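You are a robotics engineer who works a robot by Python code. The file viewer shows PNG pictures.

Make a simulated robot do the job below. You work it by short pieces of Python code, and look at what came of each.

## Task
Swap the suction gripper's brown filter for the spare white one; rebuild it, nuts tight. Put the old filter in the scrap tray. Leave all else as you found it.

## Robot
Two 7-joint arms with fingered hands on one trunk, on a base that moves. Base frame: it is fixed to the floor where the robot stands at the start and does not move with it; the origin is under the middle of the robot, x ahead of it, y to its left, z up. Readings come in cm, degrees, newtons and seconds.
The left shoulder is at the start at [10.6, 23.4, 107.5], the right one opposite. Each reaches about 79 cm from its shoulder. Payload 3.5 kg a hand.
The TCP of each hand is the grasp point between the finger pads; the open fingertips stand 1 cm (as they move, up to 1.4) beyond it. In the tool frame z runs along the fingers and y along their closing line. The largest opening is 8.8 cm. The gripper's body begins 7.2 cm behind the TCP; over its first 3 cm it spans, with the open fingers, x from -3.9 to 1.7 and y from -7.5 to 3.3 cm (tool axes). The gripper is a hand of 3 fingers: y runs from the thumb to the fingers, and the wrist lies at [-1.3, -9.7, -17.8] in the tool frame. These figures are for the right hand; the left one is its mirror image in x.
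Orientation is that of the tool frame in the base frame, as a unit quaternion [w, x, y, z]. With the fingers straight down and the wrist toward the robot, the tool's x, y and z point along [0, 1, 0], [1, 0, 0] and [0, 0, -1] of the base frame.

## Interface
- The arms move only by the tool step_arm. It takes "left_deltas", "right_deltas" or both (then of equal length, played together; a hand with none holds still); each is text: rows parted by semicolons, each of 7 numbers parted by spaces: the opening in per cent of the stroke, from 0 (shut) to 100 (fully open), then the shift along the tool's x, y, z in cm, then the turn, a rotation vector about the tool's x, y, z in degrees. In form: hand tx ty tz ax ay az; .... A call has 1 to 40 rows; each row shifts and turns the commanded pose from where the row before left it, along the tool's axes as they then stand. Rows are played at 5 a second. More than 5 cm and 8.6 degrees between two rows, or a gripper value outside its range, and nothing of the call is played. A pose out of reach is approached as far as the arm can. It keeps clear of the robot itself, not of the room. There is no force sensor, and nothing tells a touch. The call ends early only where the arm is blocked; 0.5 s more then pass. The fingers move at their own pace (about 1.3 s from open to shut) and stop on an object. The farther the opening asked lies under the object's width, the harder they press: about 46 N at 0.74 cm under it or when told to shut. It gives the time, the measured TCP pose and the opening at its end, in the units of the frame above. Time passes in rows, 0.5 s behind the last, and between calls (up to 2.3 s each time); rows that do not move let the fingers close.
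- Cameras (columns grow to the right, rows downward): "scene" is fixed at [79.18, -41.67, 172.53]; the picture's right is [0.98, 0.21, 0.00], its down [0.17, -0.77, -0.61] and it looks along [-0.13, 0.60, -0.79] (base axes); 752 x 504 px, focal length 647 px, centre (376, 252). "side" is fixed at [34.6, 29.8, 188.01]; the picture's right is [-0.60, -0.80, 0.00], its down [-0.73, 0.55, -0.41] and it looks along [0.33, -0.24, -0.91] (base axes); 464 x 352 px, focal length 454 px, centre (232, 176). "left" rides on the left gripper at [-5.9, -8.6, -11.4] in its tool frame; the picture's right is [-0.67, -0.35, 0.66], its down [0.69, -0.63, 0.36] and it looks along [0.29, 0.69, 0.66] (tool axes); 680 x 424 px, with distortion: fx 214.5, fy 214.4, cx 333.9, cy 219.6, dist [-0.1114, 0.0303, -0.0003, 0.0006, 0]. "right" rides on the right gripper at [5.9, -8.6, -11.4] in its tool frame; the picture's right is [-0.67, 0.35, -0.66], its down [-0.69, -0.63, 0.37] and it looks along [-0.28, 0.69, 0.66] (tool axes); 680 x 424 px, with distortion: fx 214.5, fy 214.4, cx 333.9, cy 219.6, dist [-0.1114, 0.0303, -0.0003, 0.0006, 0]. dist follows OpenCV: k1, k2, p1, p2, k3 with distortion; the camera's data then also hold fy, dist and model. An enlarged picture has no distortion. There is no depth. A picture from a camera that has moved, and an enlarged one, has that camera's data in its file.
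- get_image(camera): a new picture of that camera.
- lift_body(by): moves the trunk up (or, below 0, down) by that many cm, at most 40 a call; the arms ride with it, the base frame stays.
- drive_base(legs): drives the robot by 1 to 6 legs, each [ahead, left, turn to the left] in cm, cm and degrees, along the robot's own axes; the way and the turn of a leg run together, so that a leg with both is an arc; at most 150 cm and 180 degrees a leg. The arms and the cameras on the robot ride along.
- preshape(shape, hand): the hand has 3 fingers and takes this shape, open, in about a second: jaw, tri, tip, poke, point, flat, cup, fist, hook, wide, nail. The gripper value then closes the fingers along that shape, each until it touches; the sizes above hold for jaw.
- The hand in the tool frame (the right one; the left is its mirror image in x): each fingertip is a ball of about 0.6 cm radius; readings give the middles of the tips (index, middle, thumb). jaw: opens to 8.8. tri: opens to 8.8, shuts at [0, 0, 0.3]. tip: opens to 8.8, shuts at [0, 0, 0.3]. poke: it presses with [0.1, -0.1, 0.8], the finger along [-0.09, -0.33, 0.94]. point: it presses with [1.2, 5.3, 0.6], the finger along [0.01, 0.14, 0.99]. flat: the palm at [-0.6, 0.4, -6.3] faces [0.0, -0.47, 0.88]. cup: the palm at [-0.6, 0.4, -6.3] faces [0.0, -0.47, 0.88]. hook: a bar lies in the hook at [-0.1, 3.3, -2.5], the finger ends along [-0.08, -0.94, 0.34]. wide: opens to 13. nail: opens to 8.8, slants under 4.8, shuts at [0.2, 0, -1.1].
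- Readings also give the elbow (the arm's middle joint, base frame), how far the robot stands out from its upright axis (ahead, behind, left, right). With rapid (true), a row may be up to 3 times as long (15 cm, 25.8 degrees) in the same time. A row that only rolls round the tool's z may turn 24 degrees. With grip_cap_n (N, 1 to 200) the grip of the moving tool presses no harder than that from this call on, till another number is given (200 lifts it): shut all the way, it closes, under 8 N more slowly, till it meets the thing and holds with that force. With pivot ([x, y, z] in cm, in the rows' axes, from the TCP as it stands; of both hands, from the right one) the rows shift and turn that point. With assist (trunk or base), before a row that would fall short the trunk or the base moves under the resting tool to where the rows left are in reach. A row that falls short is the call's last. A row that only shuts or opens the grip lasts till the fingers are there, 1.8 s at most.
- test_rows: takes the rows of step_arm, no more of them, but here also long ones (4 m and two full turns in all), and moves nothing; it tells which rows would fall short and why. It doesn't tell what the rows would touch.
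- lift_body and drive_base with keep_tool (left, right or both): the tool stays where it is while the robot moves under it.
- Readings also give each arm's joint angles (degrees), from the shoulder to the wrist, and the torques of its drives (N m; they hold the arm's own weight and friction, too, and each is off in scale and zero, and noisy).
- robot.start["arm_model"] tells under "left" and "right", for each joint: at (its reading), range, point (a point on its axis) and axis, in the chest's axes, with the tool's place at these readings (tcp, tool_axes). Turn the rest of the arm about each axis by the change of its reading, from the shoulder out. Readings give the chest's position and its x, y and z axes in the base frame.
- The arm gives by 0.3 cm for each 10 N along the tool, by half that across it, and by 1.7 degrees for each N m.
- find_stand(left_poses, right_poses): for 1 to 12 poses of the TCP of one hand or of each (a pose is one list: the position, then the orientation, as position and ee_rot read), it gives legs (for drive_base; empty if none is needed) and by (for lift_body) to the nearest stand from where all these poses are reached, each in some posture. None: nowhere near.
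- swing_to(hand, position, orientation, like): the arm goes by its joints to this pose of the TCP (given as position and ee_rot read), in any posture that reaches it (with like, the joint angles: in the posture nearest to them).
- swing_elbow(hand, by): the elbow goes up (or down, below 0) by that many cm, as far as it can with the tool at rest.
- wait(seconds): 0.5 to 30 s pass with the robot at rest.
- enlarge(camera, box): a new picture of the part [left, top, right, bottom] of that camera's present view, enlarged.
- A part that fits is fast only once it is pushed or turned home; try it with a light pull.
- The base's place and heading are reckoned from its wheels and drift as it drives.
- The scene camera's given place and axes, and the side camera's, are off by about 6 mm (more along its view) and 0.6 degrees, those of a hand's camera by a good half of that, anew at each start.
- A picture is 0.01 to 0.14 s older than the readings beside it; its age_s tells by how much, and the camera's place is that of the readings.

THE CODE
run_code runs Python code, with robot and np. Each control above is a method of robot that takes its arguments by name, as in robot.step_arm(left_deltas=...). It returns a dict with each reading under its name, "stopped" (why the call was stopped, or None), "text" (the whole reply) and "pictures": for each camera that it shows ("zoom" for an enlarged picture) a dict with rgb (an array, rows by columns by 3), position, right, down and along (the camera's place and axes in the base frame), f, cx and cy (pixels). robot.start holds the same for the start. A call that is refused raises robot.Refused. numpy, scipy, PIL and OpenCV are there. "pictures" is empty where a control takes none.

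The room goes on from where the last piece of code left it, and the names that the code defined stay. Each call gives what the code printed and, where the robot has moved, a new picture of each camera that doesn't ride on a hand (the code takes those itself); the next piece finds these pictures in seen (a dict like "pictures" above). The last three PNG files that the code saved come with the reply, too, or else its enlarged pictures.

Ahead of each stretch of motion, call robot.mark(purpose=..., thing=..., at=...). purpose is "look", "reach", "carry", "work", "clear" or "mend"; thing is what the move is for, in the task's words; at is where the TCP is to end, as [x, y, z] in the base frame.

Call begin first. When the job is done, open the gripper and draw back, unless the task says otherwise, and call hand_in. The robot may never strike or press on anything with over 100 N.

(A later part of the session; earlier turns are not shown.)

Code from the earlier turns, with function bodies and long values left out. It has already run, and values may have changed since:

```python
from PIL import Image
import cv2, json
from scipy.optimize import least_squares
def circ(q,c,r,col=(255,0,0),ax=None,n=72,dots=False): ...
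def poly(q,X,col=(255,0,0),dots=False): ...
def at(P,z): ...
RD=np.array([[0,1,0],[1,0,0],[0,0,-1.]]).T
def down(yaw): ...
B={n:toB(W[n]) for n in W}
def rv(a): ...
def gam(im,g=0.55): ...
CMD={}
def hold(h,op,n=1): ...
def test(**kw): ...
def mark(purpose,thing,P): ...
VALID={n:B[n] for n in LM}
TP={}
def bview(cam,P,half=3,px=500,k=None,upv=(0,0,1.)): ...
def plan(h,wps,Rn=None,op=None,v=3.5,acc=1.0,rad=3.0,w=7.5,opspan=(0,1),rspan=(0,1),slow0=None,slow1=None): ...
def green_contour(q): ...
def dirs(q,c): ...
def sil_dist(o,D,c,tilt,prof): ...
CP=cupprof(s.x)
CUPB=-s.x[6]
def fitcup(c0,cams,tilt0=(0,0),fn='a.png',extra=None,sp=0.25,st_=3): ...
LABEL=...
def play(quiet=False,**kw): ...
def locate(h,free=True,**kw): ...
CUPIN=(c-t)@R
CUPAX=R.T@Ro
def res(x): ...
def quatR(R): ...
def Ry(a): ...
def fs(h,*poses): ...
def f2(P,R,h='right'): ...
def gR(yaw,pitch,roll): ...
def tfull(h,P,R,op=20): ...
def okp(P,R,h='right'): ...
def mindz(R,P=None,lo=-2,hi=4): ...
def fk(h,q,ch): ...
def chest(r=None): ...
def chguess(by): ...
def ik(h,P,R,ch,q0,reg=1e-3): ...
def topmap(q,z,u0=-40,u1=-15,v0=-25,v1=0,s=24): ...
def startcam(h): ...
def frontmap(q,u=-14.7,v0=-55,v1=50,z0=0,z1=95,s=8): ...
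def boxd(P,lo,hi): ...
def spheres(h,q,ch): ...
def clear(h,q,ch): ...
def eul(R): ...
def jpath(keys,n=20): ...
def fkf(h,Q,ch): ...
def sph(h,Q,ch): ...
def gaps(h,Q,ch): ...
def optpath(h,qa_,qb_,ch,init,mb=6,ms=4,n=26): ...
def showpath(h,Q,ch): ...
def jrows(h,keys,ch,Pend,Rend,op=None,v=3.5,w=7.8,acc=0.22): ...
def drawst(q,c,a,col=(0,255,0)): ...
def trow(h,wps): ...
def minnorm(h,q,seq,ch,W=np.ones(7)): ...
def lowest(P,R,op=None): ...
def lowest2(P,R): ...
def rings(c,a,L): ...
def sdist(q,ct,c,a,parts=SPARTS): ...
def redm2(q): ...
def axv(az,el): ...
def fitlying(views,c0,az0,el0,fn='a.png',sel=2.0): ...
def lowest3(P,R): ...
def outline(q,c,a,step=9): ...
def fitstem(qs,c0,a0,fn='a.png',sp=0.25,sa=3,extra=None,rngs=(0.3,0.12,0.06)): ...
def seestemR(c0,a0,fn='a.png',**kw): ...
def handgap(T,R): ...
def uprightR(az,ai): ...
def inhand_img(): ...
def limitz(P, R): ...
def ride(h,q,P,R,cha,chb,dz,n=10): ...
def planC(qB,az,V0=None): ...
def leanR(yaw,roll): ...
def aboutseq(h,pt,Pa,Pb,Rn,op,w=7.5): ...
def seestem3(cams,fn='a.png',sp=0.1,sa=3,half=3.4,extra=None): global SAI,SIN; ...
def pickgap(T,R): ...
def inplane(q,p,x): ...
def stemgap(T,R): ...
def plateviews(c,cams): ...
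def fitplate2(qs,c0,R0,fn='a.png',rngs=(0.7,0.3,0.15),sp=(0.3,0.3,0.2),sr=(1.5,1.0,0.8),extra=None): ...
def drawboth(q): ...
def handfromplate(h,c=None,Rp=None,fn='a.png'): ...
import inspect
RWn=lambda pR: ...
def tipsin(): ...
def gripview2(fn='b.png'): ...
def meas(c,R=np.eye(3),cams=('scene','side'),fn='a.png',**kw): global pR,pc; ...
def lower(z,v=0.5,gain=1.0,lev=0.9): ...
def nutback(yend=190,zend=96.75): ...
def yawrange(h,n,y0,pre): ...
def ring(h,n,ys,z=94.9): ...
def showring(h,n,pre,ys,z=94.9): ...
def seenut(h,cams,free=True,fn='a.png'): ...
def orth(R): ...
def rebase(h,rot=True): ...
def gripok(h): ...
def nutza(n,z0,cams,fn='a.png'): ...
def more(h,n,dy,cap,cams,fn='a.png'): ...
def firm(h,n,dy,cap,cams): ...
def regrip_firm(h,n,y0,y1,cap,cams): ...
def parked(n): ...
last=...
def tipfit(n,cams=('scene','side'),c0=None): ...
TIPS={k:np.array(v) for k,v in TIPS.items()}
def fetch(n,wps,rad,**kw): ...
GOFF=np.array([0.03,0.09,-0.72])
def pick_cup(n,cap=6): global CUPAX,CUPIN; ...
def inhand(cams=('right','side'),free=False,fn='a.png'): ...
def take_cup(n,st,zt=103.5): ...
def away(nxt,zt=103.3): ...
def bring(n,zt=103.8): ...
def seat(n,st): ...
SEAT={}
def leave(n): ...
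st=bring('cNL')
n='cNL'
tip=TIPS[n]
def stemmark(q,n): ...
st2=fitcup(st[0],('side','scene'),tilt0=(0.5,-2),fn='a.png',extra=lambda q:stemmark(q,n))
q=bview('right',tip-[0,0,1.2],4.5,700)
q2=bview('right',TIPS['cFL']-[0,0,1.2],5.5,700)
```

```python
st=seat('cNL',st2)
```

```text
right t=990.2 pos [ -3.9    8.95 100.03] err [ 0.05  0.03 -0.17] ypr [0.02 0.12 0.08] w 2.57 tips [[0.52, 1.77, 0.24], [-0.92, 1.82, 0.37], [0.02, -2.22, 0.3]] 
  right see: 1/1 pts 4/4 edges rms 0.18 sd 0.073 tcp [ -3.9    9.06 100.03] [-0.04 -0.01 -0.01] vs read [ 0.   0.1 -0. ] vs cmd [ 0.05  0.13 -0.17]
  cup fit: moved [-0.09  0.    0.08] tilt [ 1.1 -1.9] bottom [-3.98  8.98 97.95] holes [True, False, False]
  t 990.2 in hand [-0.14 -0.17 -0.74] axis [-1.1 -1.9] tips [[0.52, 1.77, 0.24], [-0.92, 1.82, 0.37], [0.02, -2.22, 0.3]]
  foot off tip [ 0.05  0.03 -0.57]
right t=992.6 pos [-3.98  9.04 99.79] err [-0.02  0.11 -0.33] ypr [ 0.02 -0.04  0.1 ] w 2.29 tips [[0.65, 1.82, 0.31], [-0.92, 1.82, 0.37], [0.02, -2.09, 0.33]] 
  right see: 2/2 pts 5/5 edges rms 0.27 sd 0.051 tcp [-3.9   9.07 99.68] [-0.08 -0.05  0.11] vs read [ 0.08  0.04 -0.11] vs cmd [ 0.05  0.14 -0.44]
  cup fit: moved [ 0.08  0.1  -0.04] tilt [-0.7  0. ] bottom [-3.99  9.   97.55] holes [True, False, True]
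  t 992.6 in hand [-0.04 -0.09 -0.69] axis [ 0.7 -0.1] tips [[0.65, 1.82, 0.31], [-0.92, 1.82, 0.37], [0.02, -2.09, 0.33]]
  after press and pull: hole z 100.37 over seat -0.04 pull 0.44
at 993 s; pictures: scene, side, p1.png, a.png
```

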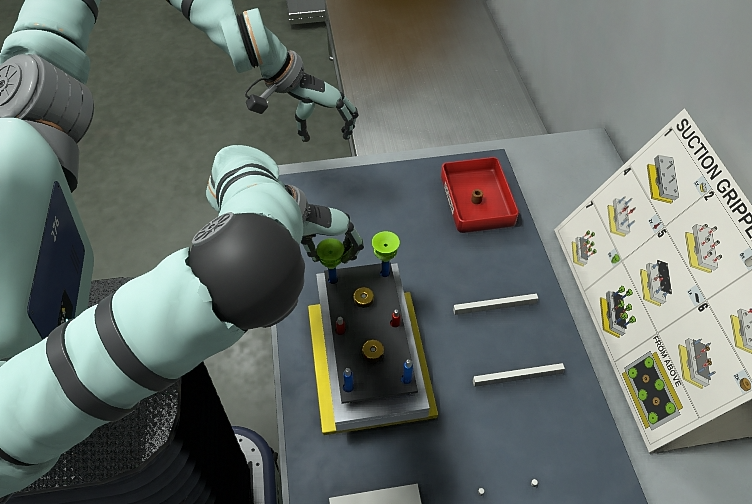

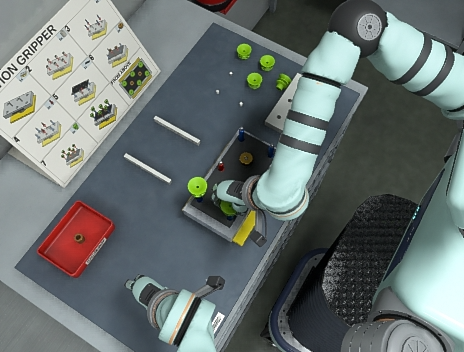

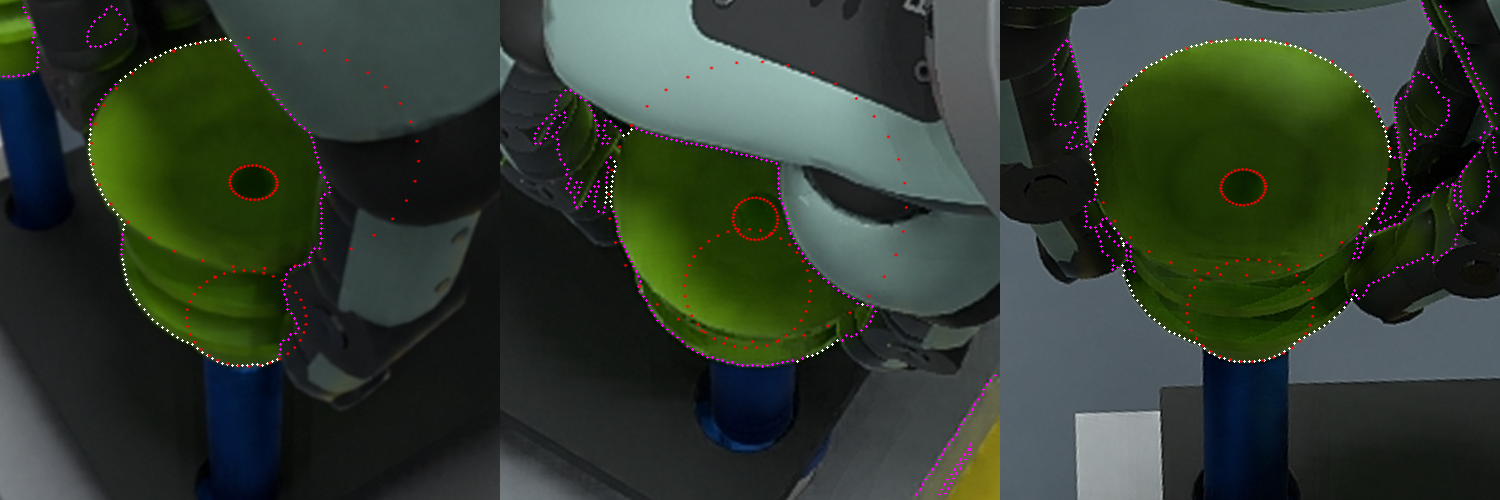

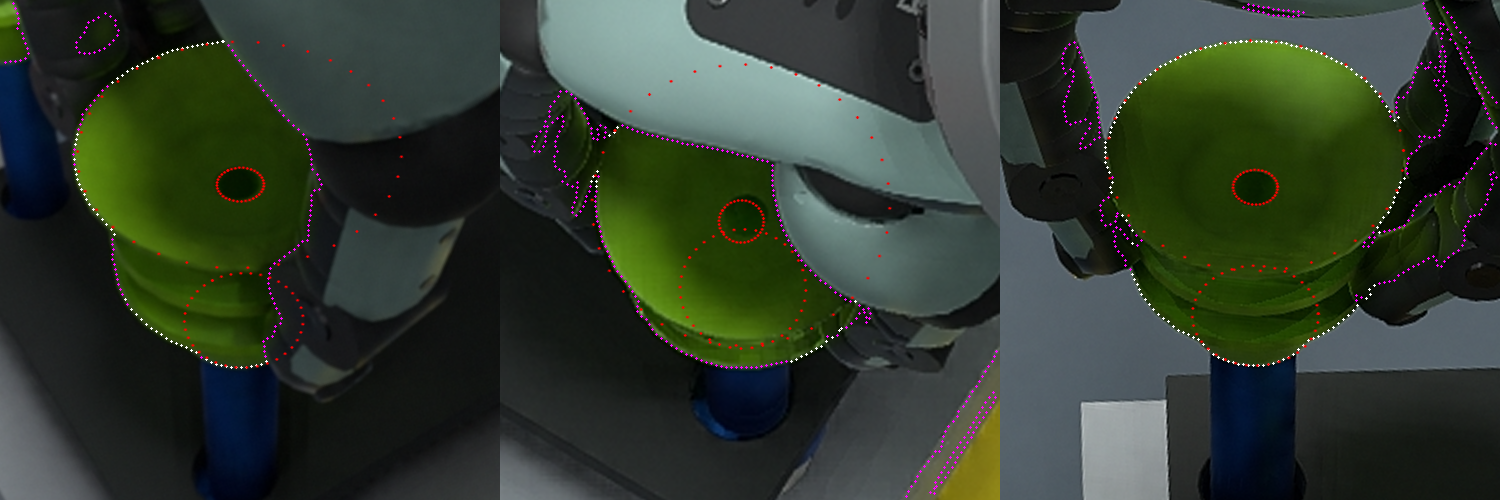

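```python
leave('cNL'); away('cFM'); pick_cup('cFM'); st=bring('cFM')
st2=fitcup(st[0],('side','scene'),tilt0=np.degrees([-st[1][1,2],st[1][0,2]]),fn='b.png',extra=lambda q:stemmark(q,'cFM')); print((st2[2]-TIPS['cFM']).round(2))
```

```text
right see: 2/2 pts 4/4 edges rms 0.36 sd 0.055 tcp [-3.91  9.01 99.93] [-0.07  0.02  0.  ] vs read [-0.   0.1 -0.1] vs cmd [ 0.04  0.08 -0.19]
  cup fit: moved [ 0.03  0.09 -0.04] tilt [-0.3 -0.4] bottom [-3.98  9.02 97.55] holes [True, False, True]
  seated cNL [ -4.     9.04 100.37]
right t=998.4 pos [ 11.86 -29.58  88.2 ] err [-0.16 -0.22 -0.03] ypr [0.02 0.12 0.08] w 5.49 tips [[0.55, 3.36, 0.37], [-0.95, 3.31, 0.33], [0.03, -3.41, 0.27]] 
  right see: 1/3 pts 4/5 edges rms 0.02 sd 0.086 tcp [ 11.96 -29.58  88.16] [0.01 0.11 0.04] vs read [ 0.1   0.01 -0.04] vs cmd [-0.06 -0.21 -0.07]
  cup fit: moved [ 0.03 -0.06 -0.02] tilt [-0.3  0.1] bottom [ 12.02 -29.54  83.51] holes [True, True]
right t=1001.1 pos [ 12.11 -29.38  85.6 ] err [ 0.06  0.05 -0.01] ypr [0.02 0.12 0.08] w 2.67 tips [[0.5, 1.92, 0.43], [-0.98, 1.88, 0.32], [-0.02, -2.2, 0.38]] 
  right see: 1/1 pts 0/0 edges rms 0.01 sd 0.102 tcp [ 12.05 -29.44  85.61] [-0.01  0.1   0.09] vs read [-0.06 -0.06  0.01] vs cmd [-0. -0. -0.]
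  cup fit: moved [-0.01 -0.03  0.02] tilt [0.5 0.5] bottom [ 11.98 -29.54  83.53] holes [True, True]
  t 1001.1 in hand [-0.12 -0.04 -0.74] axis [-0.4  0.4] tips [[0.5, 1.92, 0.43], [-0.98, 1.88, 0.32], [-0.02, -2.2, 0.38]]
right t=1005.2 pos [ 4.22  0.2  99.44] err [0.11 0.12 0.14] ypr [0.02 0.12 0.08] w 2.74 tips [[0.46, 1.8, 0.32], [-0.98, 1.88, 0.32], [-0.03, -2.26, 0.19]] 
  right see: 3/5 pts 27/27 edges rms 0.69 sd 0.008 tcp [ 4.1   0.21 99.44] [ 0.01  0.24 -0.1 ] vs read [-0.12  0.01  0.  ] vs cmd [-0.01  0.12  0.14]
  cup fit: moved [0.03 0.03 0.02] tilt [0.  1.3] bottom [ 4.02  0.11 97.38] holes [False, False, True]
  t 1005.2 in hand [-0.1  -0.02 -0.76] axis [0.2 1.4] tips [[0.46, 1.8, 0.32], [-0.98, 1.88, 0.32], [-0.03, -2.26, 0.19]]
  foot off tip [-0.05  0.15  0.65]
  cup fit: moved [ 0.    0.02 -0.02] tilt [0.1 1.3] bottom [ 4.02  0.13 97.37] holes [False, True]
[-0.05  0.17  0.64]
at 1005 s; pictures: scene, side, p1.png, a.png, b.png
```

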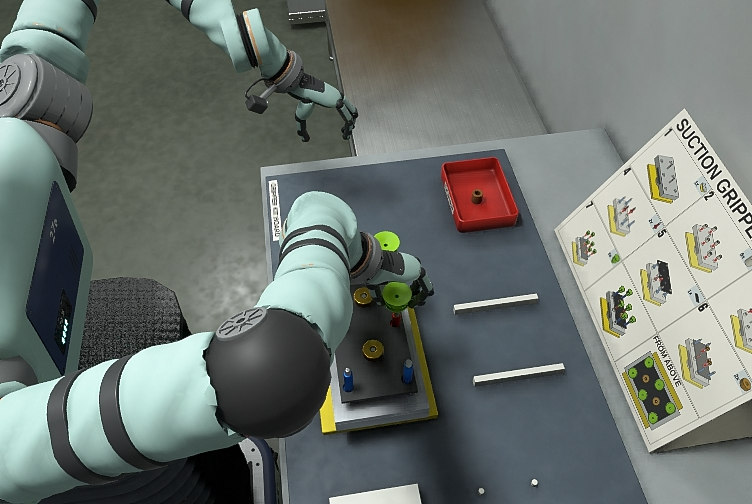

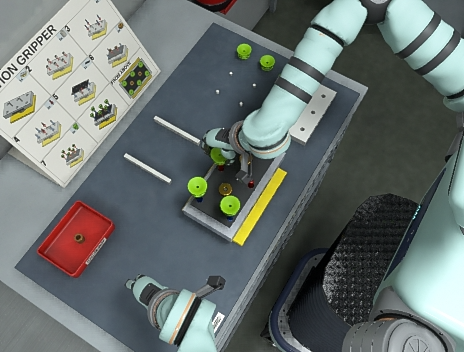

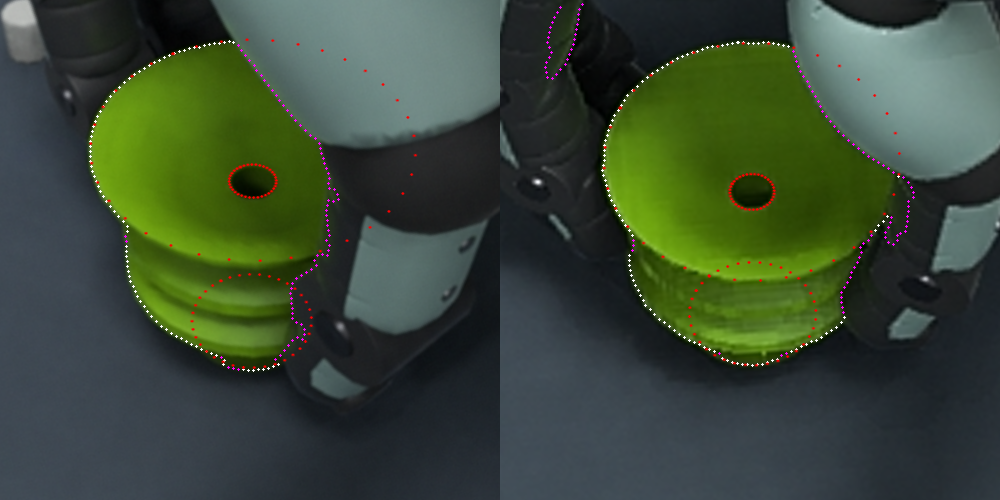

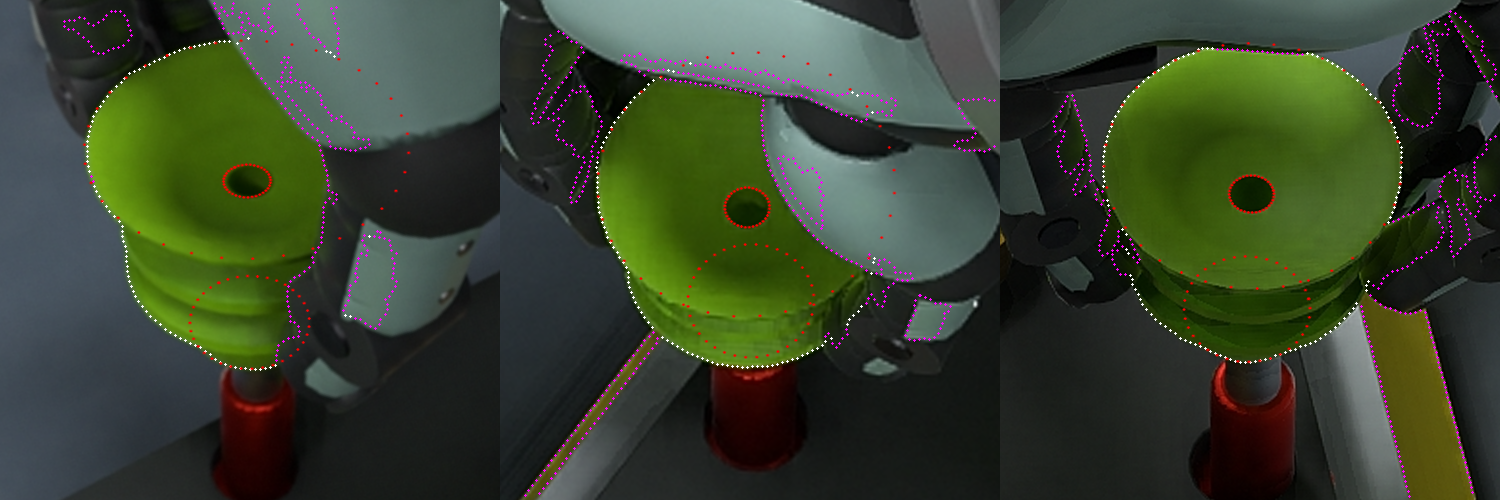

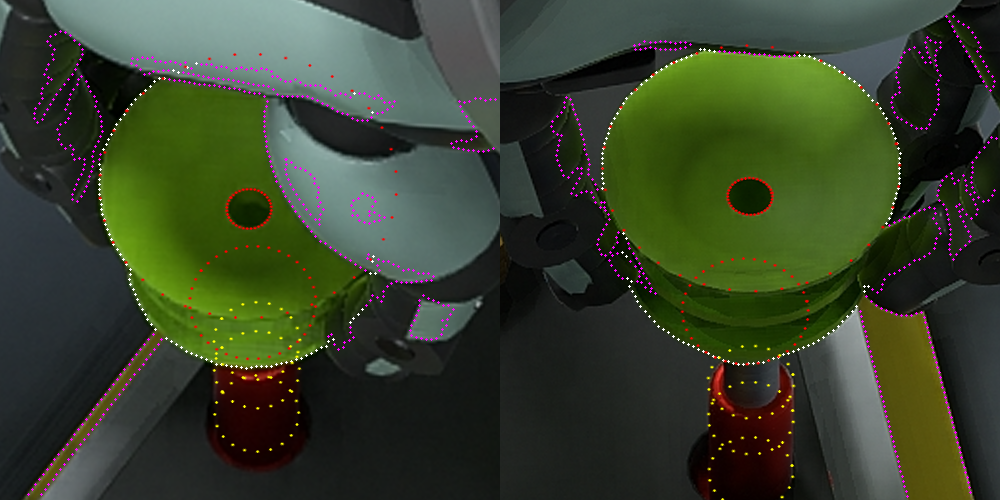

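```python
st=seat('cFM',st)
assert abs(st[2][2]-TIPS['cFM'][2]+0.93)<0.09
leave('cFM'); away('cNM'); pick_cup('cNM'); st=bring('cNM')
st2=fitcup(st[0],('side','scene'),tilt0=np.degrees([-st[1][1,2],st[1][0,2]]),fn='b.png',extra=lambda q:stemmark(q,'cNM')); print((st2[2]-TIPS['cNM']).round(2))
```

```text
right t=1006.3 pos [ 4.24  0.12 98.14] err [0.08 0.18 0.04] ypr [0.02 0.03 0.01] w 2.78 tips [[0.46, 1.8, 0.32], [-0.86, 1.79, 0.34], [-0.03, -2.26, 0.19]] 
  right see: 3/4 pts 25/25 edges rms 0.74 sd 0.007 tcp [ 4.14 -0.03 98.22] [ 0.04  0.23 -0.11] vs read [-0.11 -0.15  0.07] vs cmd [-0.03  0.03  0.11]
  cup fit: moved [-0.04  0.04  0.  ] tilt [0.1 0.8] bottom [ 4.04 -0.08 96.16] holes [True, True, True]
  t 1006.3 in hand [-0.05 -0.06 -0.76] axis [0.2 0.9] tips [[0.46, 1.8, 0.32], [-0.86, 1.79, 0.34], [-0.03, -2.26, 0.19]]
  foot off tip [-0.03 -0.04 -0.57]
right t=1008.7 pos [ 4.26  0.01 97.82] err [ 0.1   0.08 -0.19] ypr [ 0.18  0.09 -0.08] w 2.21 tips [[0.53, 1.76, 0.43], [-0.89, 1.71, 0.33], [0.07, -2.05, 0.23]] 
  right see: 4/4 pts 25/25 edges rms 0.83 sd 0.007 tcp [ 4.13 -0.   97.91] [ 0.14  0.2  -0.08] vs read [-0.12 -0.01  0.08] vs cmd [-0.03  0.07 -0.11]
  cup fit: moved [ 0.02  0.   -0.04] tilt [0.5 0.8] bottom [ 4.06 -0.03 95.81] holes [True, False, True]
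  t 1008.7 in hand [-0.05 -0.03 -0.73] axis [-0.3  0.9] tips [[0.53, 1.76, 0.43], [-0.89, 1.71, 0.33], [0.07, -2.05, 0.23]]
  after press and pull: hole z 98.63 over seat 0.01 pull 0.11
  right see: 4/4 pts 24/24 edges rms 0.86 sd 0.007 tcp [ 4.21 -0.09 98.13] [ 0.04  0.24 -0.15] vs read [ 0.03 -0.04  0.02] vs cmd [ 0.05 -0.03  0.11]
  cup fit: moved [ 0.02 -0.01  0.01] tilt [0.4 0.5] bottom [ 4.06 -0.03 95.81] holes [True, True, True]
  seated cFM [ 4.09 -0.05 98.63]
right t=1014.5 pos [ 19.54 -36.55  88.13] err [ 0.02 -0.18 -0.1 ] ypr [0.02 0.12 0.08] w 5.43 tips [[0.57, 3.26, 0.39], [-0.93, 3.31, 0.3], [0.05, -3.43, 0.27]] 
  right see: 2/2 pts 0/0 edges rms 0.06 sd 0.015 tcp [ 19.44 -36.49  88.27] [0.02 0.12 0.07] vs read [-0.1   0.06  0.13] vs cmd [-0.08 -0.12  0.04]
  cup fit: moved [-0.01  0.01  0.02] tilt [-0.3 -0.1] bottom [ 19.49 -36.46  83.55] holes [True, True]
right t=1017.0 pos [ 19.54 -36.35  85.76] err [0.03 0.01 0.11] ypr [0.02 0.12 0.08] w 2.75 tips [[0.54, 1.9, 0.37], [-0.94, 1.84, 0.31], [0.03, -2.21, 0.39]] 
  right see: 1/1 pts 0/0 edges rms 0.01 sd 0.135 tcp [ 19.48 -36.33  85.74] [0.01 0.13 0.09] vs read [-0.06  0.02 -0.02] vs cmd [-0.03  0.03  0.09]
  cup fit: moved [-0.03 -0.   -0.06] tilt [-1.  -1.2] bottom [ 19.48 -36.48  83.58] holes [True, True]
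  t 1017.0 in hand [-0.09 -0.06 -0.66] axis [ 1.2 -1.3] tips [[0.54, 1.9, 0.37], [-0.94, 1.84, 0.31], [0.03, -2.21, 0.39]]
right t=1022.0 pos [-3.94  0.24 99.42] err [-0.07  0.13  0.04] ypr [ 0.02 -0.04  0.1 ] w 2.68 tips [[0.54, 1.9, 0.37], [-0.94, 1.84, 0.31], [-0.05, -2.14, 0.21]] 
  right see: 2/4 pts 16/17 edges rms 0.26 sd 0.016 tcp [-3.88  0.33 99.37] [-0.03 -0.03  0.01] vs read [ 0.06  0.09 -0.05] vs cmd [-0.    0.22 -0.02]
  cup fit: moved [ 0.01 -0.01  0.02] tilt [-0.8 -0.1] bottom [-3.93  0.19 97.23] holes [True, True, True]
  t 1022.0 in hand [-0.1  -0.05 -0.68] axis [ 0.8 -0.1] tips [[0.54, 1.9, 0.37], [-0.94, 1.84, 0.31], [-0.05, -2.14, 0.21]]
  foot off tip [0.01 0.17 0.5 ]
  cup fit: moved [-0.01 -0.06  0.07] tilt [-0.6  0.5] bottom [-3.97  0.14 97.3 ] holes [True, True]
[-0.03  0.12  0.57]
at 1022 s; pictures: scene, side, p1.png, a.png, b.png
```

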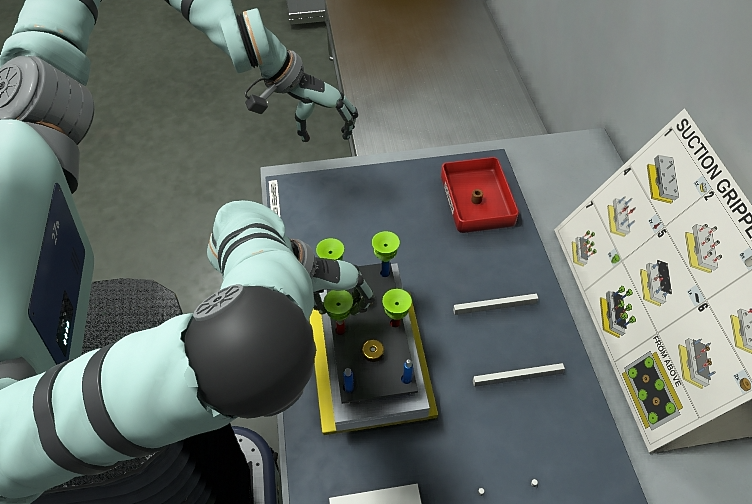

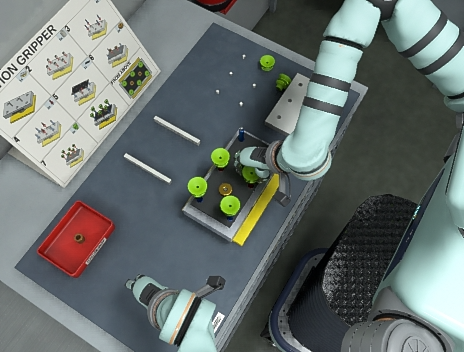

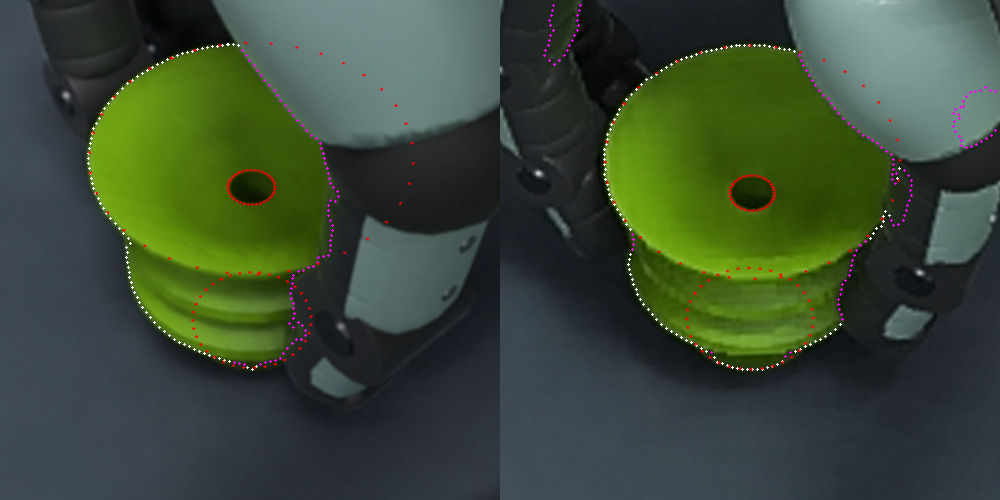

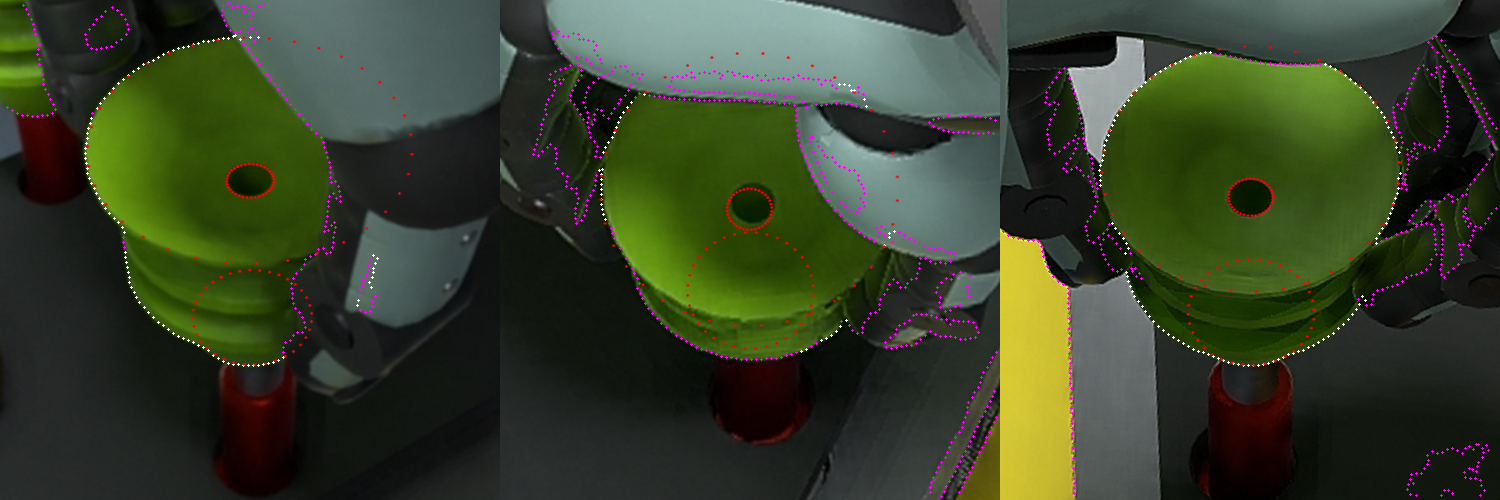

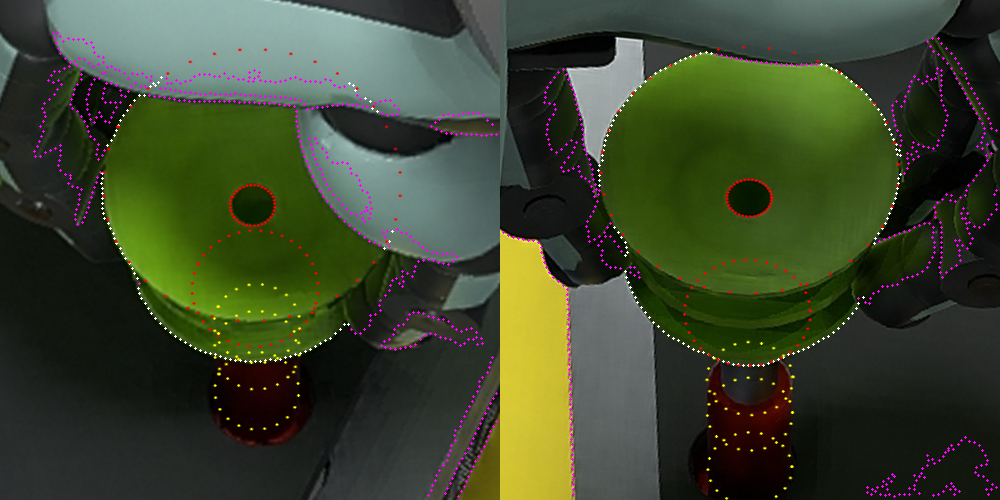

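```python
st=seat('cNM',st2)
assert abs(st[2][2]-TIPS['cNM'][2]+0.93)<0.1
q=bview('side',[5.7,-34.6,85.2],4.2,700); Image.fromarray(q['rgb']).save('b.png'); QLY=[q]
try:
    q=bview('right',[5.7,-34.6,85.2],4.2,700); Image.fromarray(q['rgb']).save('c.png')
except Exception as e: print(e)
```

```text
right t=1023.1 pos [-3.77  0.1  98.28] err [0.08 0.11 0.02] ypr [ 0.02  0.09 -0.08] w 2.68 tips [[0.56, 1.77, 0.37], [-0.93, 1.83, 0.31], [0.05, -2.25, 0.37]] 
  right see: 0/3 pts 18/18 edges rms 0.47 sd 0.055 tcp [-3.81  0.19 98.29] [-0.06  0.15 -0.12] vs read [-0.03  0.09  0.01] vs cmd [0.04 0.2  0.03]
  cup fit: moved [-0.04  0.07  0.  ] tilt [-2.  -0.3] bottom [-3.89  0.05 96.16] holes [True, True, True]
  t 1023.1 in hand [-0.04 -0.09 -0.68] axis [ 2.1 -0.2] tips [[0.56, 1.77, 0.37], [-0.93, 1.83, 0.31], [0.05, -2.25, 0.37]]
  foot off tip [ 0.05  0.03 -0.57]
right t=1025.6 pos [-3.83  0.04 97.93] err [ 0.02  0.05 -0.25] ypr [ 0.02 -0.04  0.1 ] w 2.32 tips [[0.47, 1.74, 0.32], [-0.93, 1.83, 0.31], [0.07, -2.08, 0.3]] 
  right see: 2/4 pts 17/18 edges rms 0.32 sd 0.017 tcp [-3.82  0.15 97.95] [-0.06  0.    0.04] vs read [0.01 0.12 0.02] vs cmd [ 0.03  0.17 -0.23]
  cup fit: moved [ 0.01 -0.05 -0.06] tilt [-0.1 -0.1] bottom [-3.9   0.06 95.75] holes [True, True, True]
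  t 1025.6 in hand [-0.09 -0.09 -0.62] axis [ 0.1 -0.1] tips [[0.47, 1.74, 0.32], [-0.93, 1.83, 0.31], [0.07, -2.08, 0.3]]
  after press and pull: hole z 98.57 over seat -0.05 pull 0.23
at 1026 s; pictures: scene, side, a.png, b.png, c.png
```

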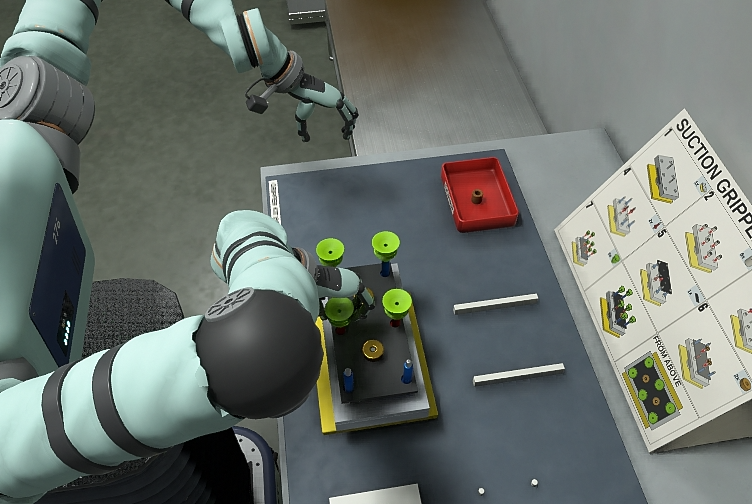

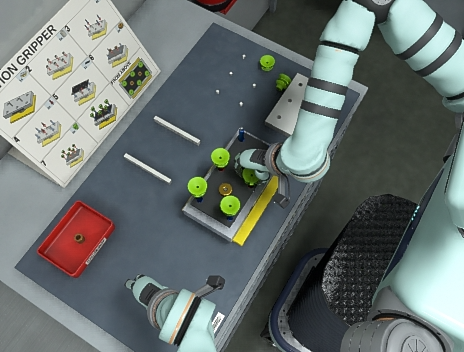

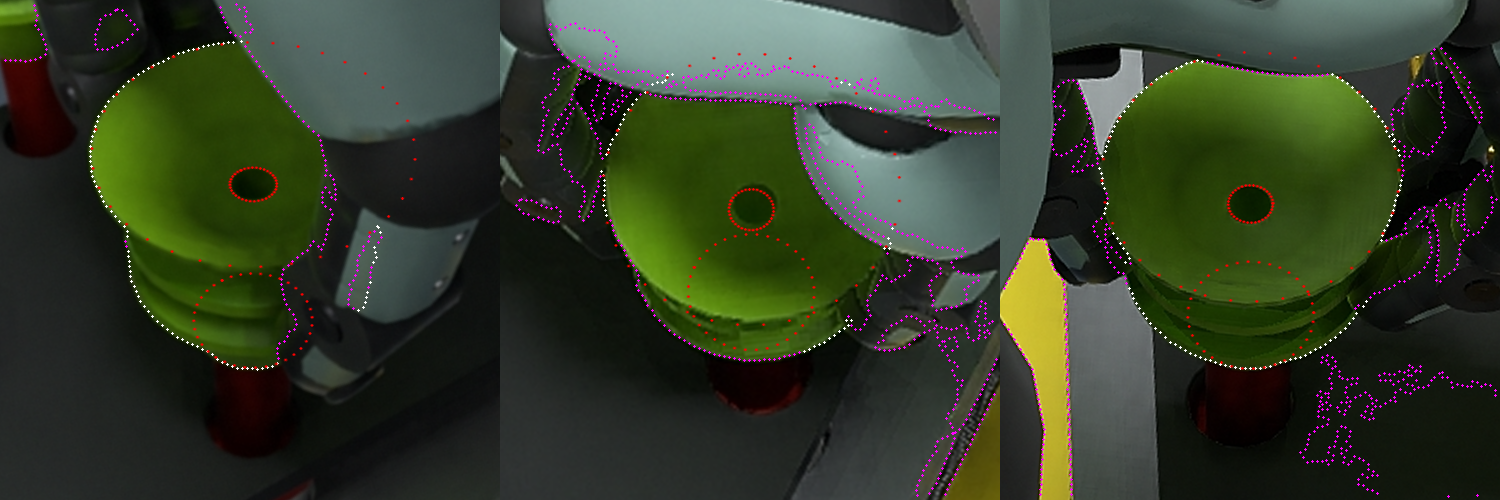

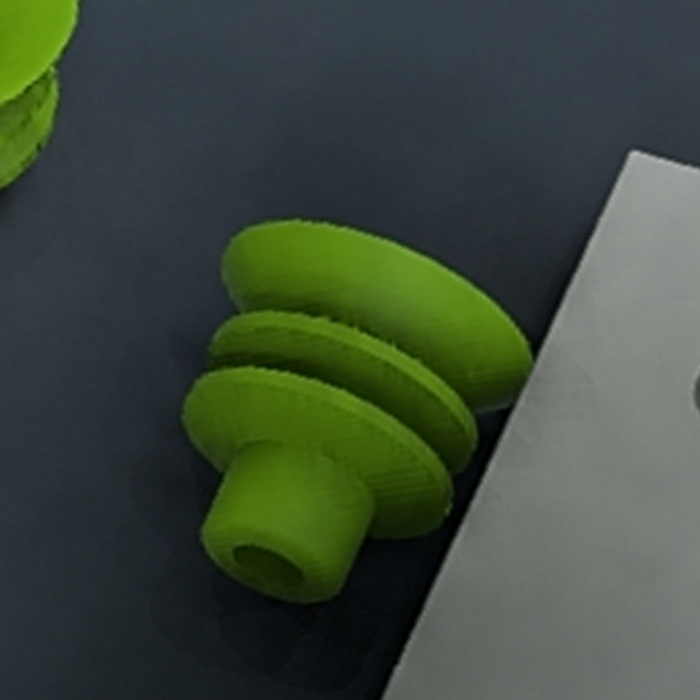

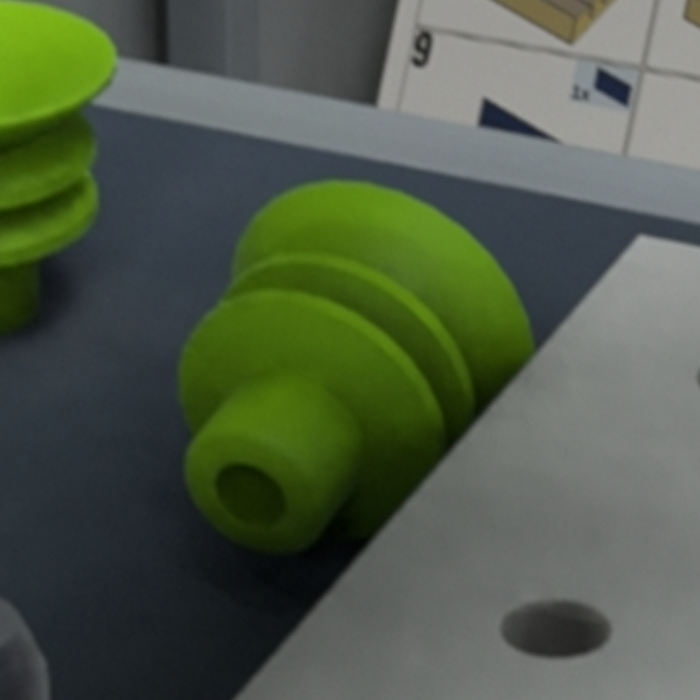

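```python
CPL=[(float(r_),float(z_)) for r_,z_ in CP]+[(0.87,-1.95),(0.87,-2.05),(0.87,-2.35),(0.87,-2.65),(1.75,0.45),(1.5,0.2)]
def axR(a):
    a=np.array(a,float)/np.linalg.norm(a); k=np.cross([0,0,1.],a); s=np.linalg.norm(k); return k/max(s,1e-9)*np.degrees(np.arctan2(s,a[2]))
def fitcup2(qs,c0,a0,sp=0.5,sa=10,fn='a.png',extra=None):
    data=[]
    for q in qs:
        ct=green_contour(q); data.append((q,ct,dirs(q,ct)))
    t0=axR(a0)[:2]; c0=np.array(c0,float)
    def res(x,fs):
        e=np.concatenate([sil_dist(q['position'],D,c0+x[:3],t0+x[3:],CPL)/0.02 for q,ct,D in data if len(ct)])
        return np.concatenate([0.5*np.sign(e)*fs*np.sqrt(np.log1p((e/fs)**2)),x[:3]/sp,x[3:]/sa])
    x=np.zeros(5)
    for fs in(15,5,2,1): s=least_squares(res,x,args=(fs,)); x=s.x
    c=c0+x[:3]; Ro=rv(np.radians([*(t0+x[3:]),0])); ims=[]; cnt=[]; sd=np.sqrt(np.diag(np.linalg.inv(s.jac.T@s.jac)))
    for q,ct,D in data:
        q=dict(q); q['rgb']=np.array(q['rgb']); e=np.abs(sil_dist(q['position'],D,c,t0+x[3:],CPL)); cnt.append(int((e<0.04).sum()))
        for a,b in zip(ct,e): cv2.circle(q['rgb'],(int(a[0]),int(a[1])),1,(255,255,255) if b<0.04 else (255,0,255),-1)
        tt=np.linspace(0,2*np.pi,25)
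        for r_,z_ in[CP[0],(0.3,0),(0.42,-CUPB)]: poly(q,c+np.stack([r_*np.cos(tt),r_*np.sin(tt),z_+0*tt],1)@Ro.T,dots=True)
        if extra: extra(q)
        ims.append(np.asarray(Image.fromarray(q['rgb']).resize((600,600))))
    Image.fromarray(np.hstack(ims)).save(fn); a=Ro[:,2]
    print('  cup',c.round(2),'axis',a.round(3),'az %.1f el %.1f'%(np.degrees(np.arctan2(a[1],a[0])),np.degrees(np.arcsin(a[2]))),'foot',(c-CUPB*a).round(2),'sd',sd.round(2),cnt); return c,a
cl,al=fitcup2([bview(cam,[5.7,-34.8,85.2],3.4,600) for cam in('side','right')],[5.5,-35.5,85.3],[0,-1,0.14])
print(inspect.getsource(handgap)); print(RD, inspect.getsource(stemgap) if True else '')
```

```text
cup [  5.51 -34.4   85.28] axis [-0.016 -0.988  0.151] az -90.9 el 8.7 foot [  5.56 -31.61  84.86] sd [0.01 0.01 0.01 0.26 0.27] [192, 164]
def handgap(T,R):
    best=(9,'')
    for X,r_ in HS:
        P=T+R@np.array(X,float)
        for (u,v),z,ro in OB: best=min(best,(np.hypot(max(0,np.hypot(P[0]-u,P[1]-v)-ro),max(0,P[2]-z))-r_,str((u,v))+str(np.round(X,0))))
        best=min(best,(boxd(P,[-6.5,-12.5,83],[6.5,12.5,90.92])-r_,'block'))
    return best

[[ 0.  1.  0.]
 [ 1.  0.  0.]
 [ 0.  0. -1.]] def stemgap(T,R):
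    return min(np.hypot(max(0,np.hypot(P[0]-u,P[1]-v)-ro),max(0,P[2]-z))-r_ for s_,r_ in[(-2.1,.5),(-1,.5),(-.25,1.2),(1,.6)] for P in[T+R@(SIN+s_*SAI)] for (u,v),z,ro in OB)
at 1026 s; pictures: a.png
```

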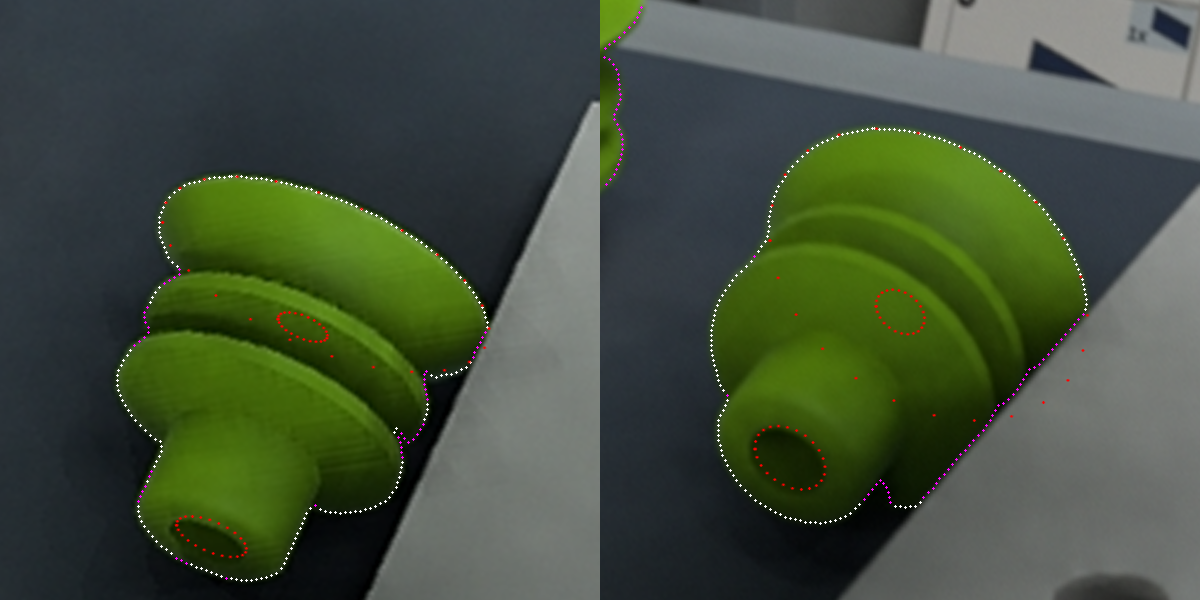

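```python
leave('cNM'); away('cFR')
cl2,al2=fitcup2([bview(cam,cl,3.4,600) for cam in('side',)],cl,al,sp=0.1,sa=2,fn='c.png')
pick_cup('cFR'); st=bring('cFR',zt=103.0)
st2=fitcup(st[0],('side','scene'),tilt0=np.degrees([-st[1][1,2],st[1][0,2]]),fn='b.png',extra=lambda q:stemmark(q,'cFR')); print((st2[2]-TIPS['cFR']).round(2))
```

```text
right see: 2/4 pts 17/17 edges rms 0.70 sd 0.028 tcp [-3.82  0.13 98.22] [-0.07  0.12 -0.04] vs read [-0.08  0.06  0.01] vs cmd [0.03 0.14 0.04]
  cup fit: moved [ 0.02  0.02 -0.01] tilt [-0.1 -0.1] bottom [-3.92  0.03 95.79] holes [True, True, True]
  seated cNM [-3.92  0.04 98.61]
right t=1031.9 pos [ 12.06 -36.46  88.32] err [ 0.04 -0.09  0.09] ypr [0.02 0.12 0.08] w 5.43 tips [[0.44, 3.22, 0.32], [-0.9, 3.32, 0.34], [0.1, -3.28, 0.23]] 
  right see: 1/1 pts 1/1 edges rms 0.02 sd 0.111 tcp [ 11.99 -36.39  88.24] [0.02 0.16 0.12] vs read [-0.07  0.07 -0.08] vs cmd [-0.03 -0.03  0.01]
  cup [  5.52 -34.39  85.29] axis [-0.017 -0.989  0.15 ] az -91.0 el 8.6 foot [  5.57 -31.6   84.86] sd [0.02 0.05 0.08 0.3  0.28] [197]
  cup fit: moved [ 0.05 -0.02 -0.03] tilt [-0.3  0.3] bottom [ 12.02 -36.5   83.5 ] holes [True, True]
right t=1034.6 pos [ 12.16 -36.35  85.67] err [0.1  0.04 0.08] ypr [0.02 0.12 0.08] w 2.82 tips [[0.71, 1.77, 0.33], [-0.88, 1.81, 0.31], [0.01, -2.23, 0.16]] 
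  right see: 0/0 pts 0/0 edges rms 0.00 sd 0.158 tcp [ 12.16 -36.35  85.67] [0.02 0.12 0.08] vs read [ 0. -0. -0.] vs cmd [0.1  0.04 0.08]
  cup fit: moved [-0.23  0.07  0.16] tilt [-1.2 -0.9] bottom [ 11.95 -36.43  83.73] holes [True, True]
  t 1034.6 in hand [-0.02 -0.26 -0.88] axis [ 1.4 -0.9] tips [[0.71, 1.77, 0.33], [-0.88, 1.81, 0.31], [0.01, -2.23, 0.16]]
right t=1039.1 pos [  4.43  -8.92 101.04] err [0.11 0.06 0.07] ypr [ 0.02  0.09 -0.08] w 2.59 tips [[0.51, 1.8, 0.41], [-0.88, 1.81, 0.31], [0.01, -2.24, 0.27]] 
  right see: 2/5 pts 39/39 edges rms 0.79 sd 0.012 tcp [  4.2   -9.03 100.88] [ 0.09  0.06 -0.11] vs read [-0.23 -0.11 -0.16] vs cmd [-0.12 -0.05 -0.08]
  cup fit: moved [ 0.21 -0.06 -0.17] tilt [-1.3  0.6] bottom [ 4.13 -9.17 98.77] holes [True, False, True]
  t 1039.1 in hand [-0.07 -0.04 -0.71] axis [1.4 0.8] tips [[0.51, 1.8, 0.41], [-0.88, 1.81, 0.31], [0.01, -2.24, 0.27]]
  foot off tip [ 0.06 -0.17  0.25]
  cup fit: moved [-0.    0.    0.01] tilt [-2.3 -0.4] bottom [ 4.17 -9.22 98.78] holes [True, True]
[ 0.1  -0.22  0.26]
at 1039 s; pictures: scene, side, p1.png, a.png, b.png
```

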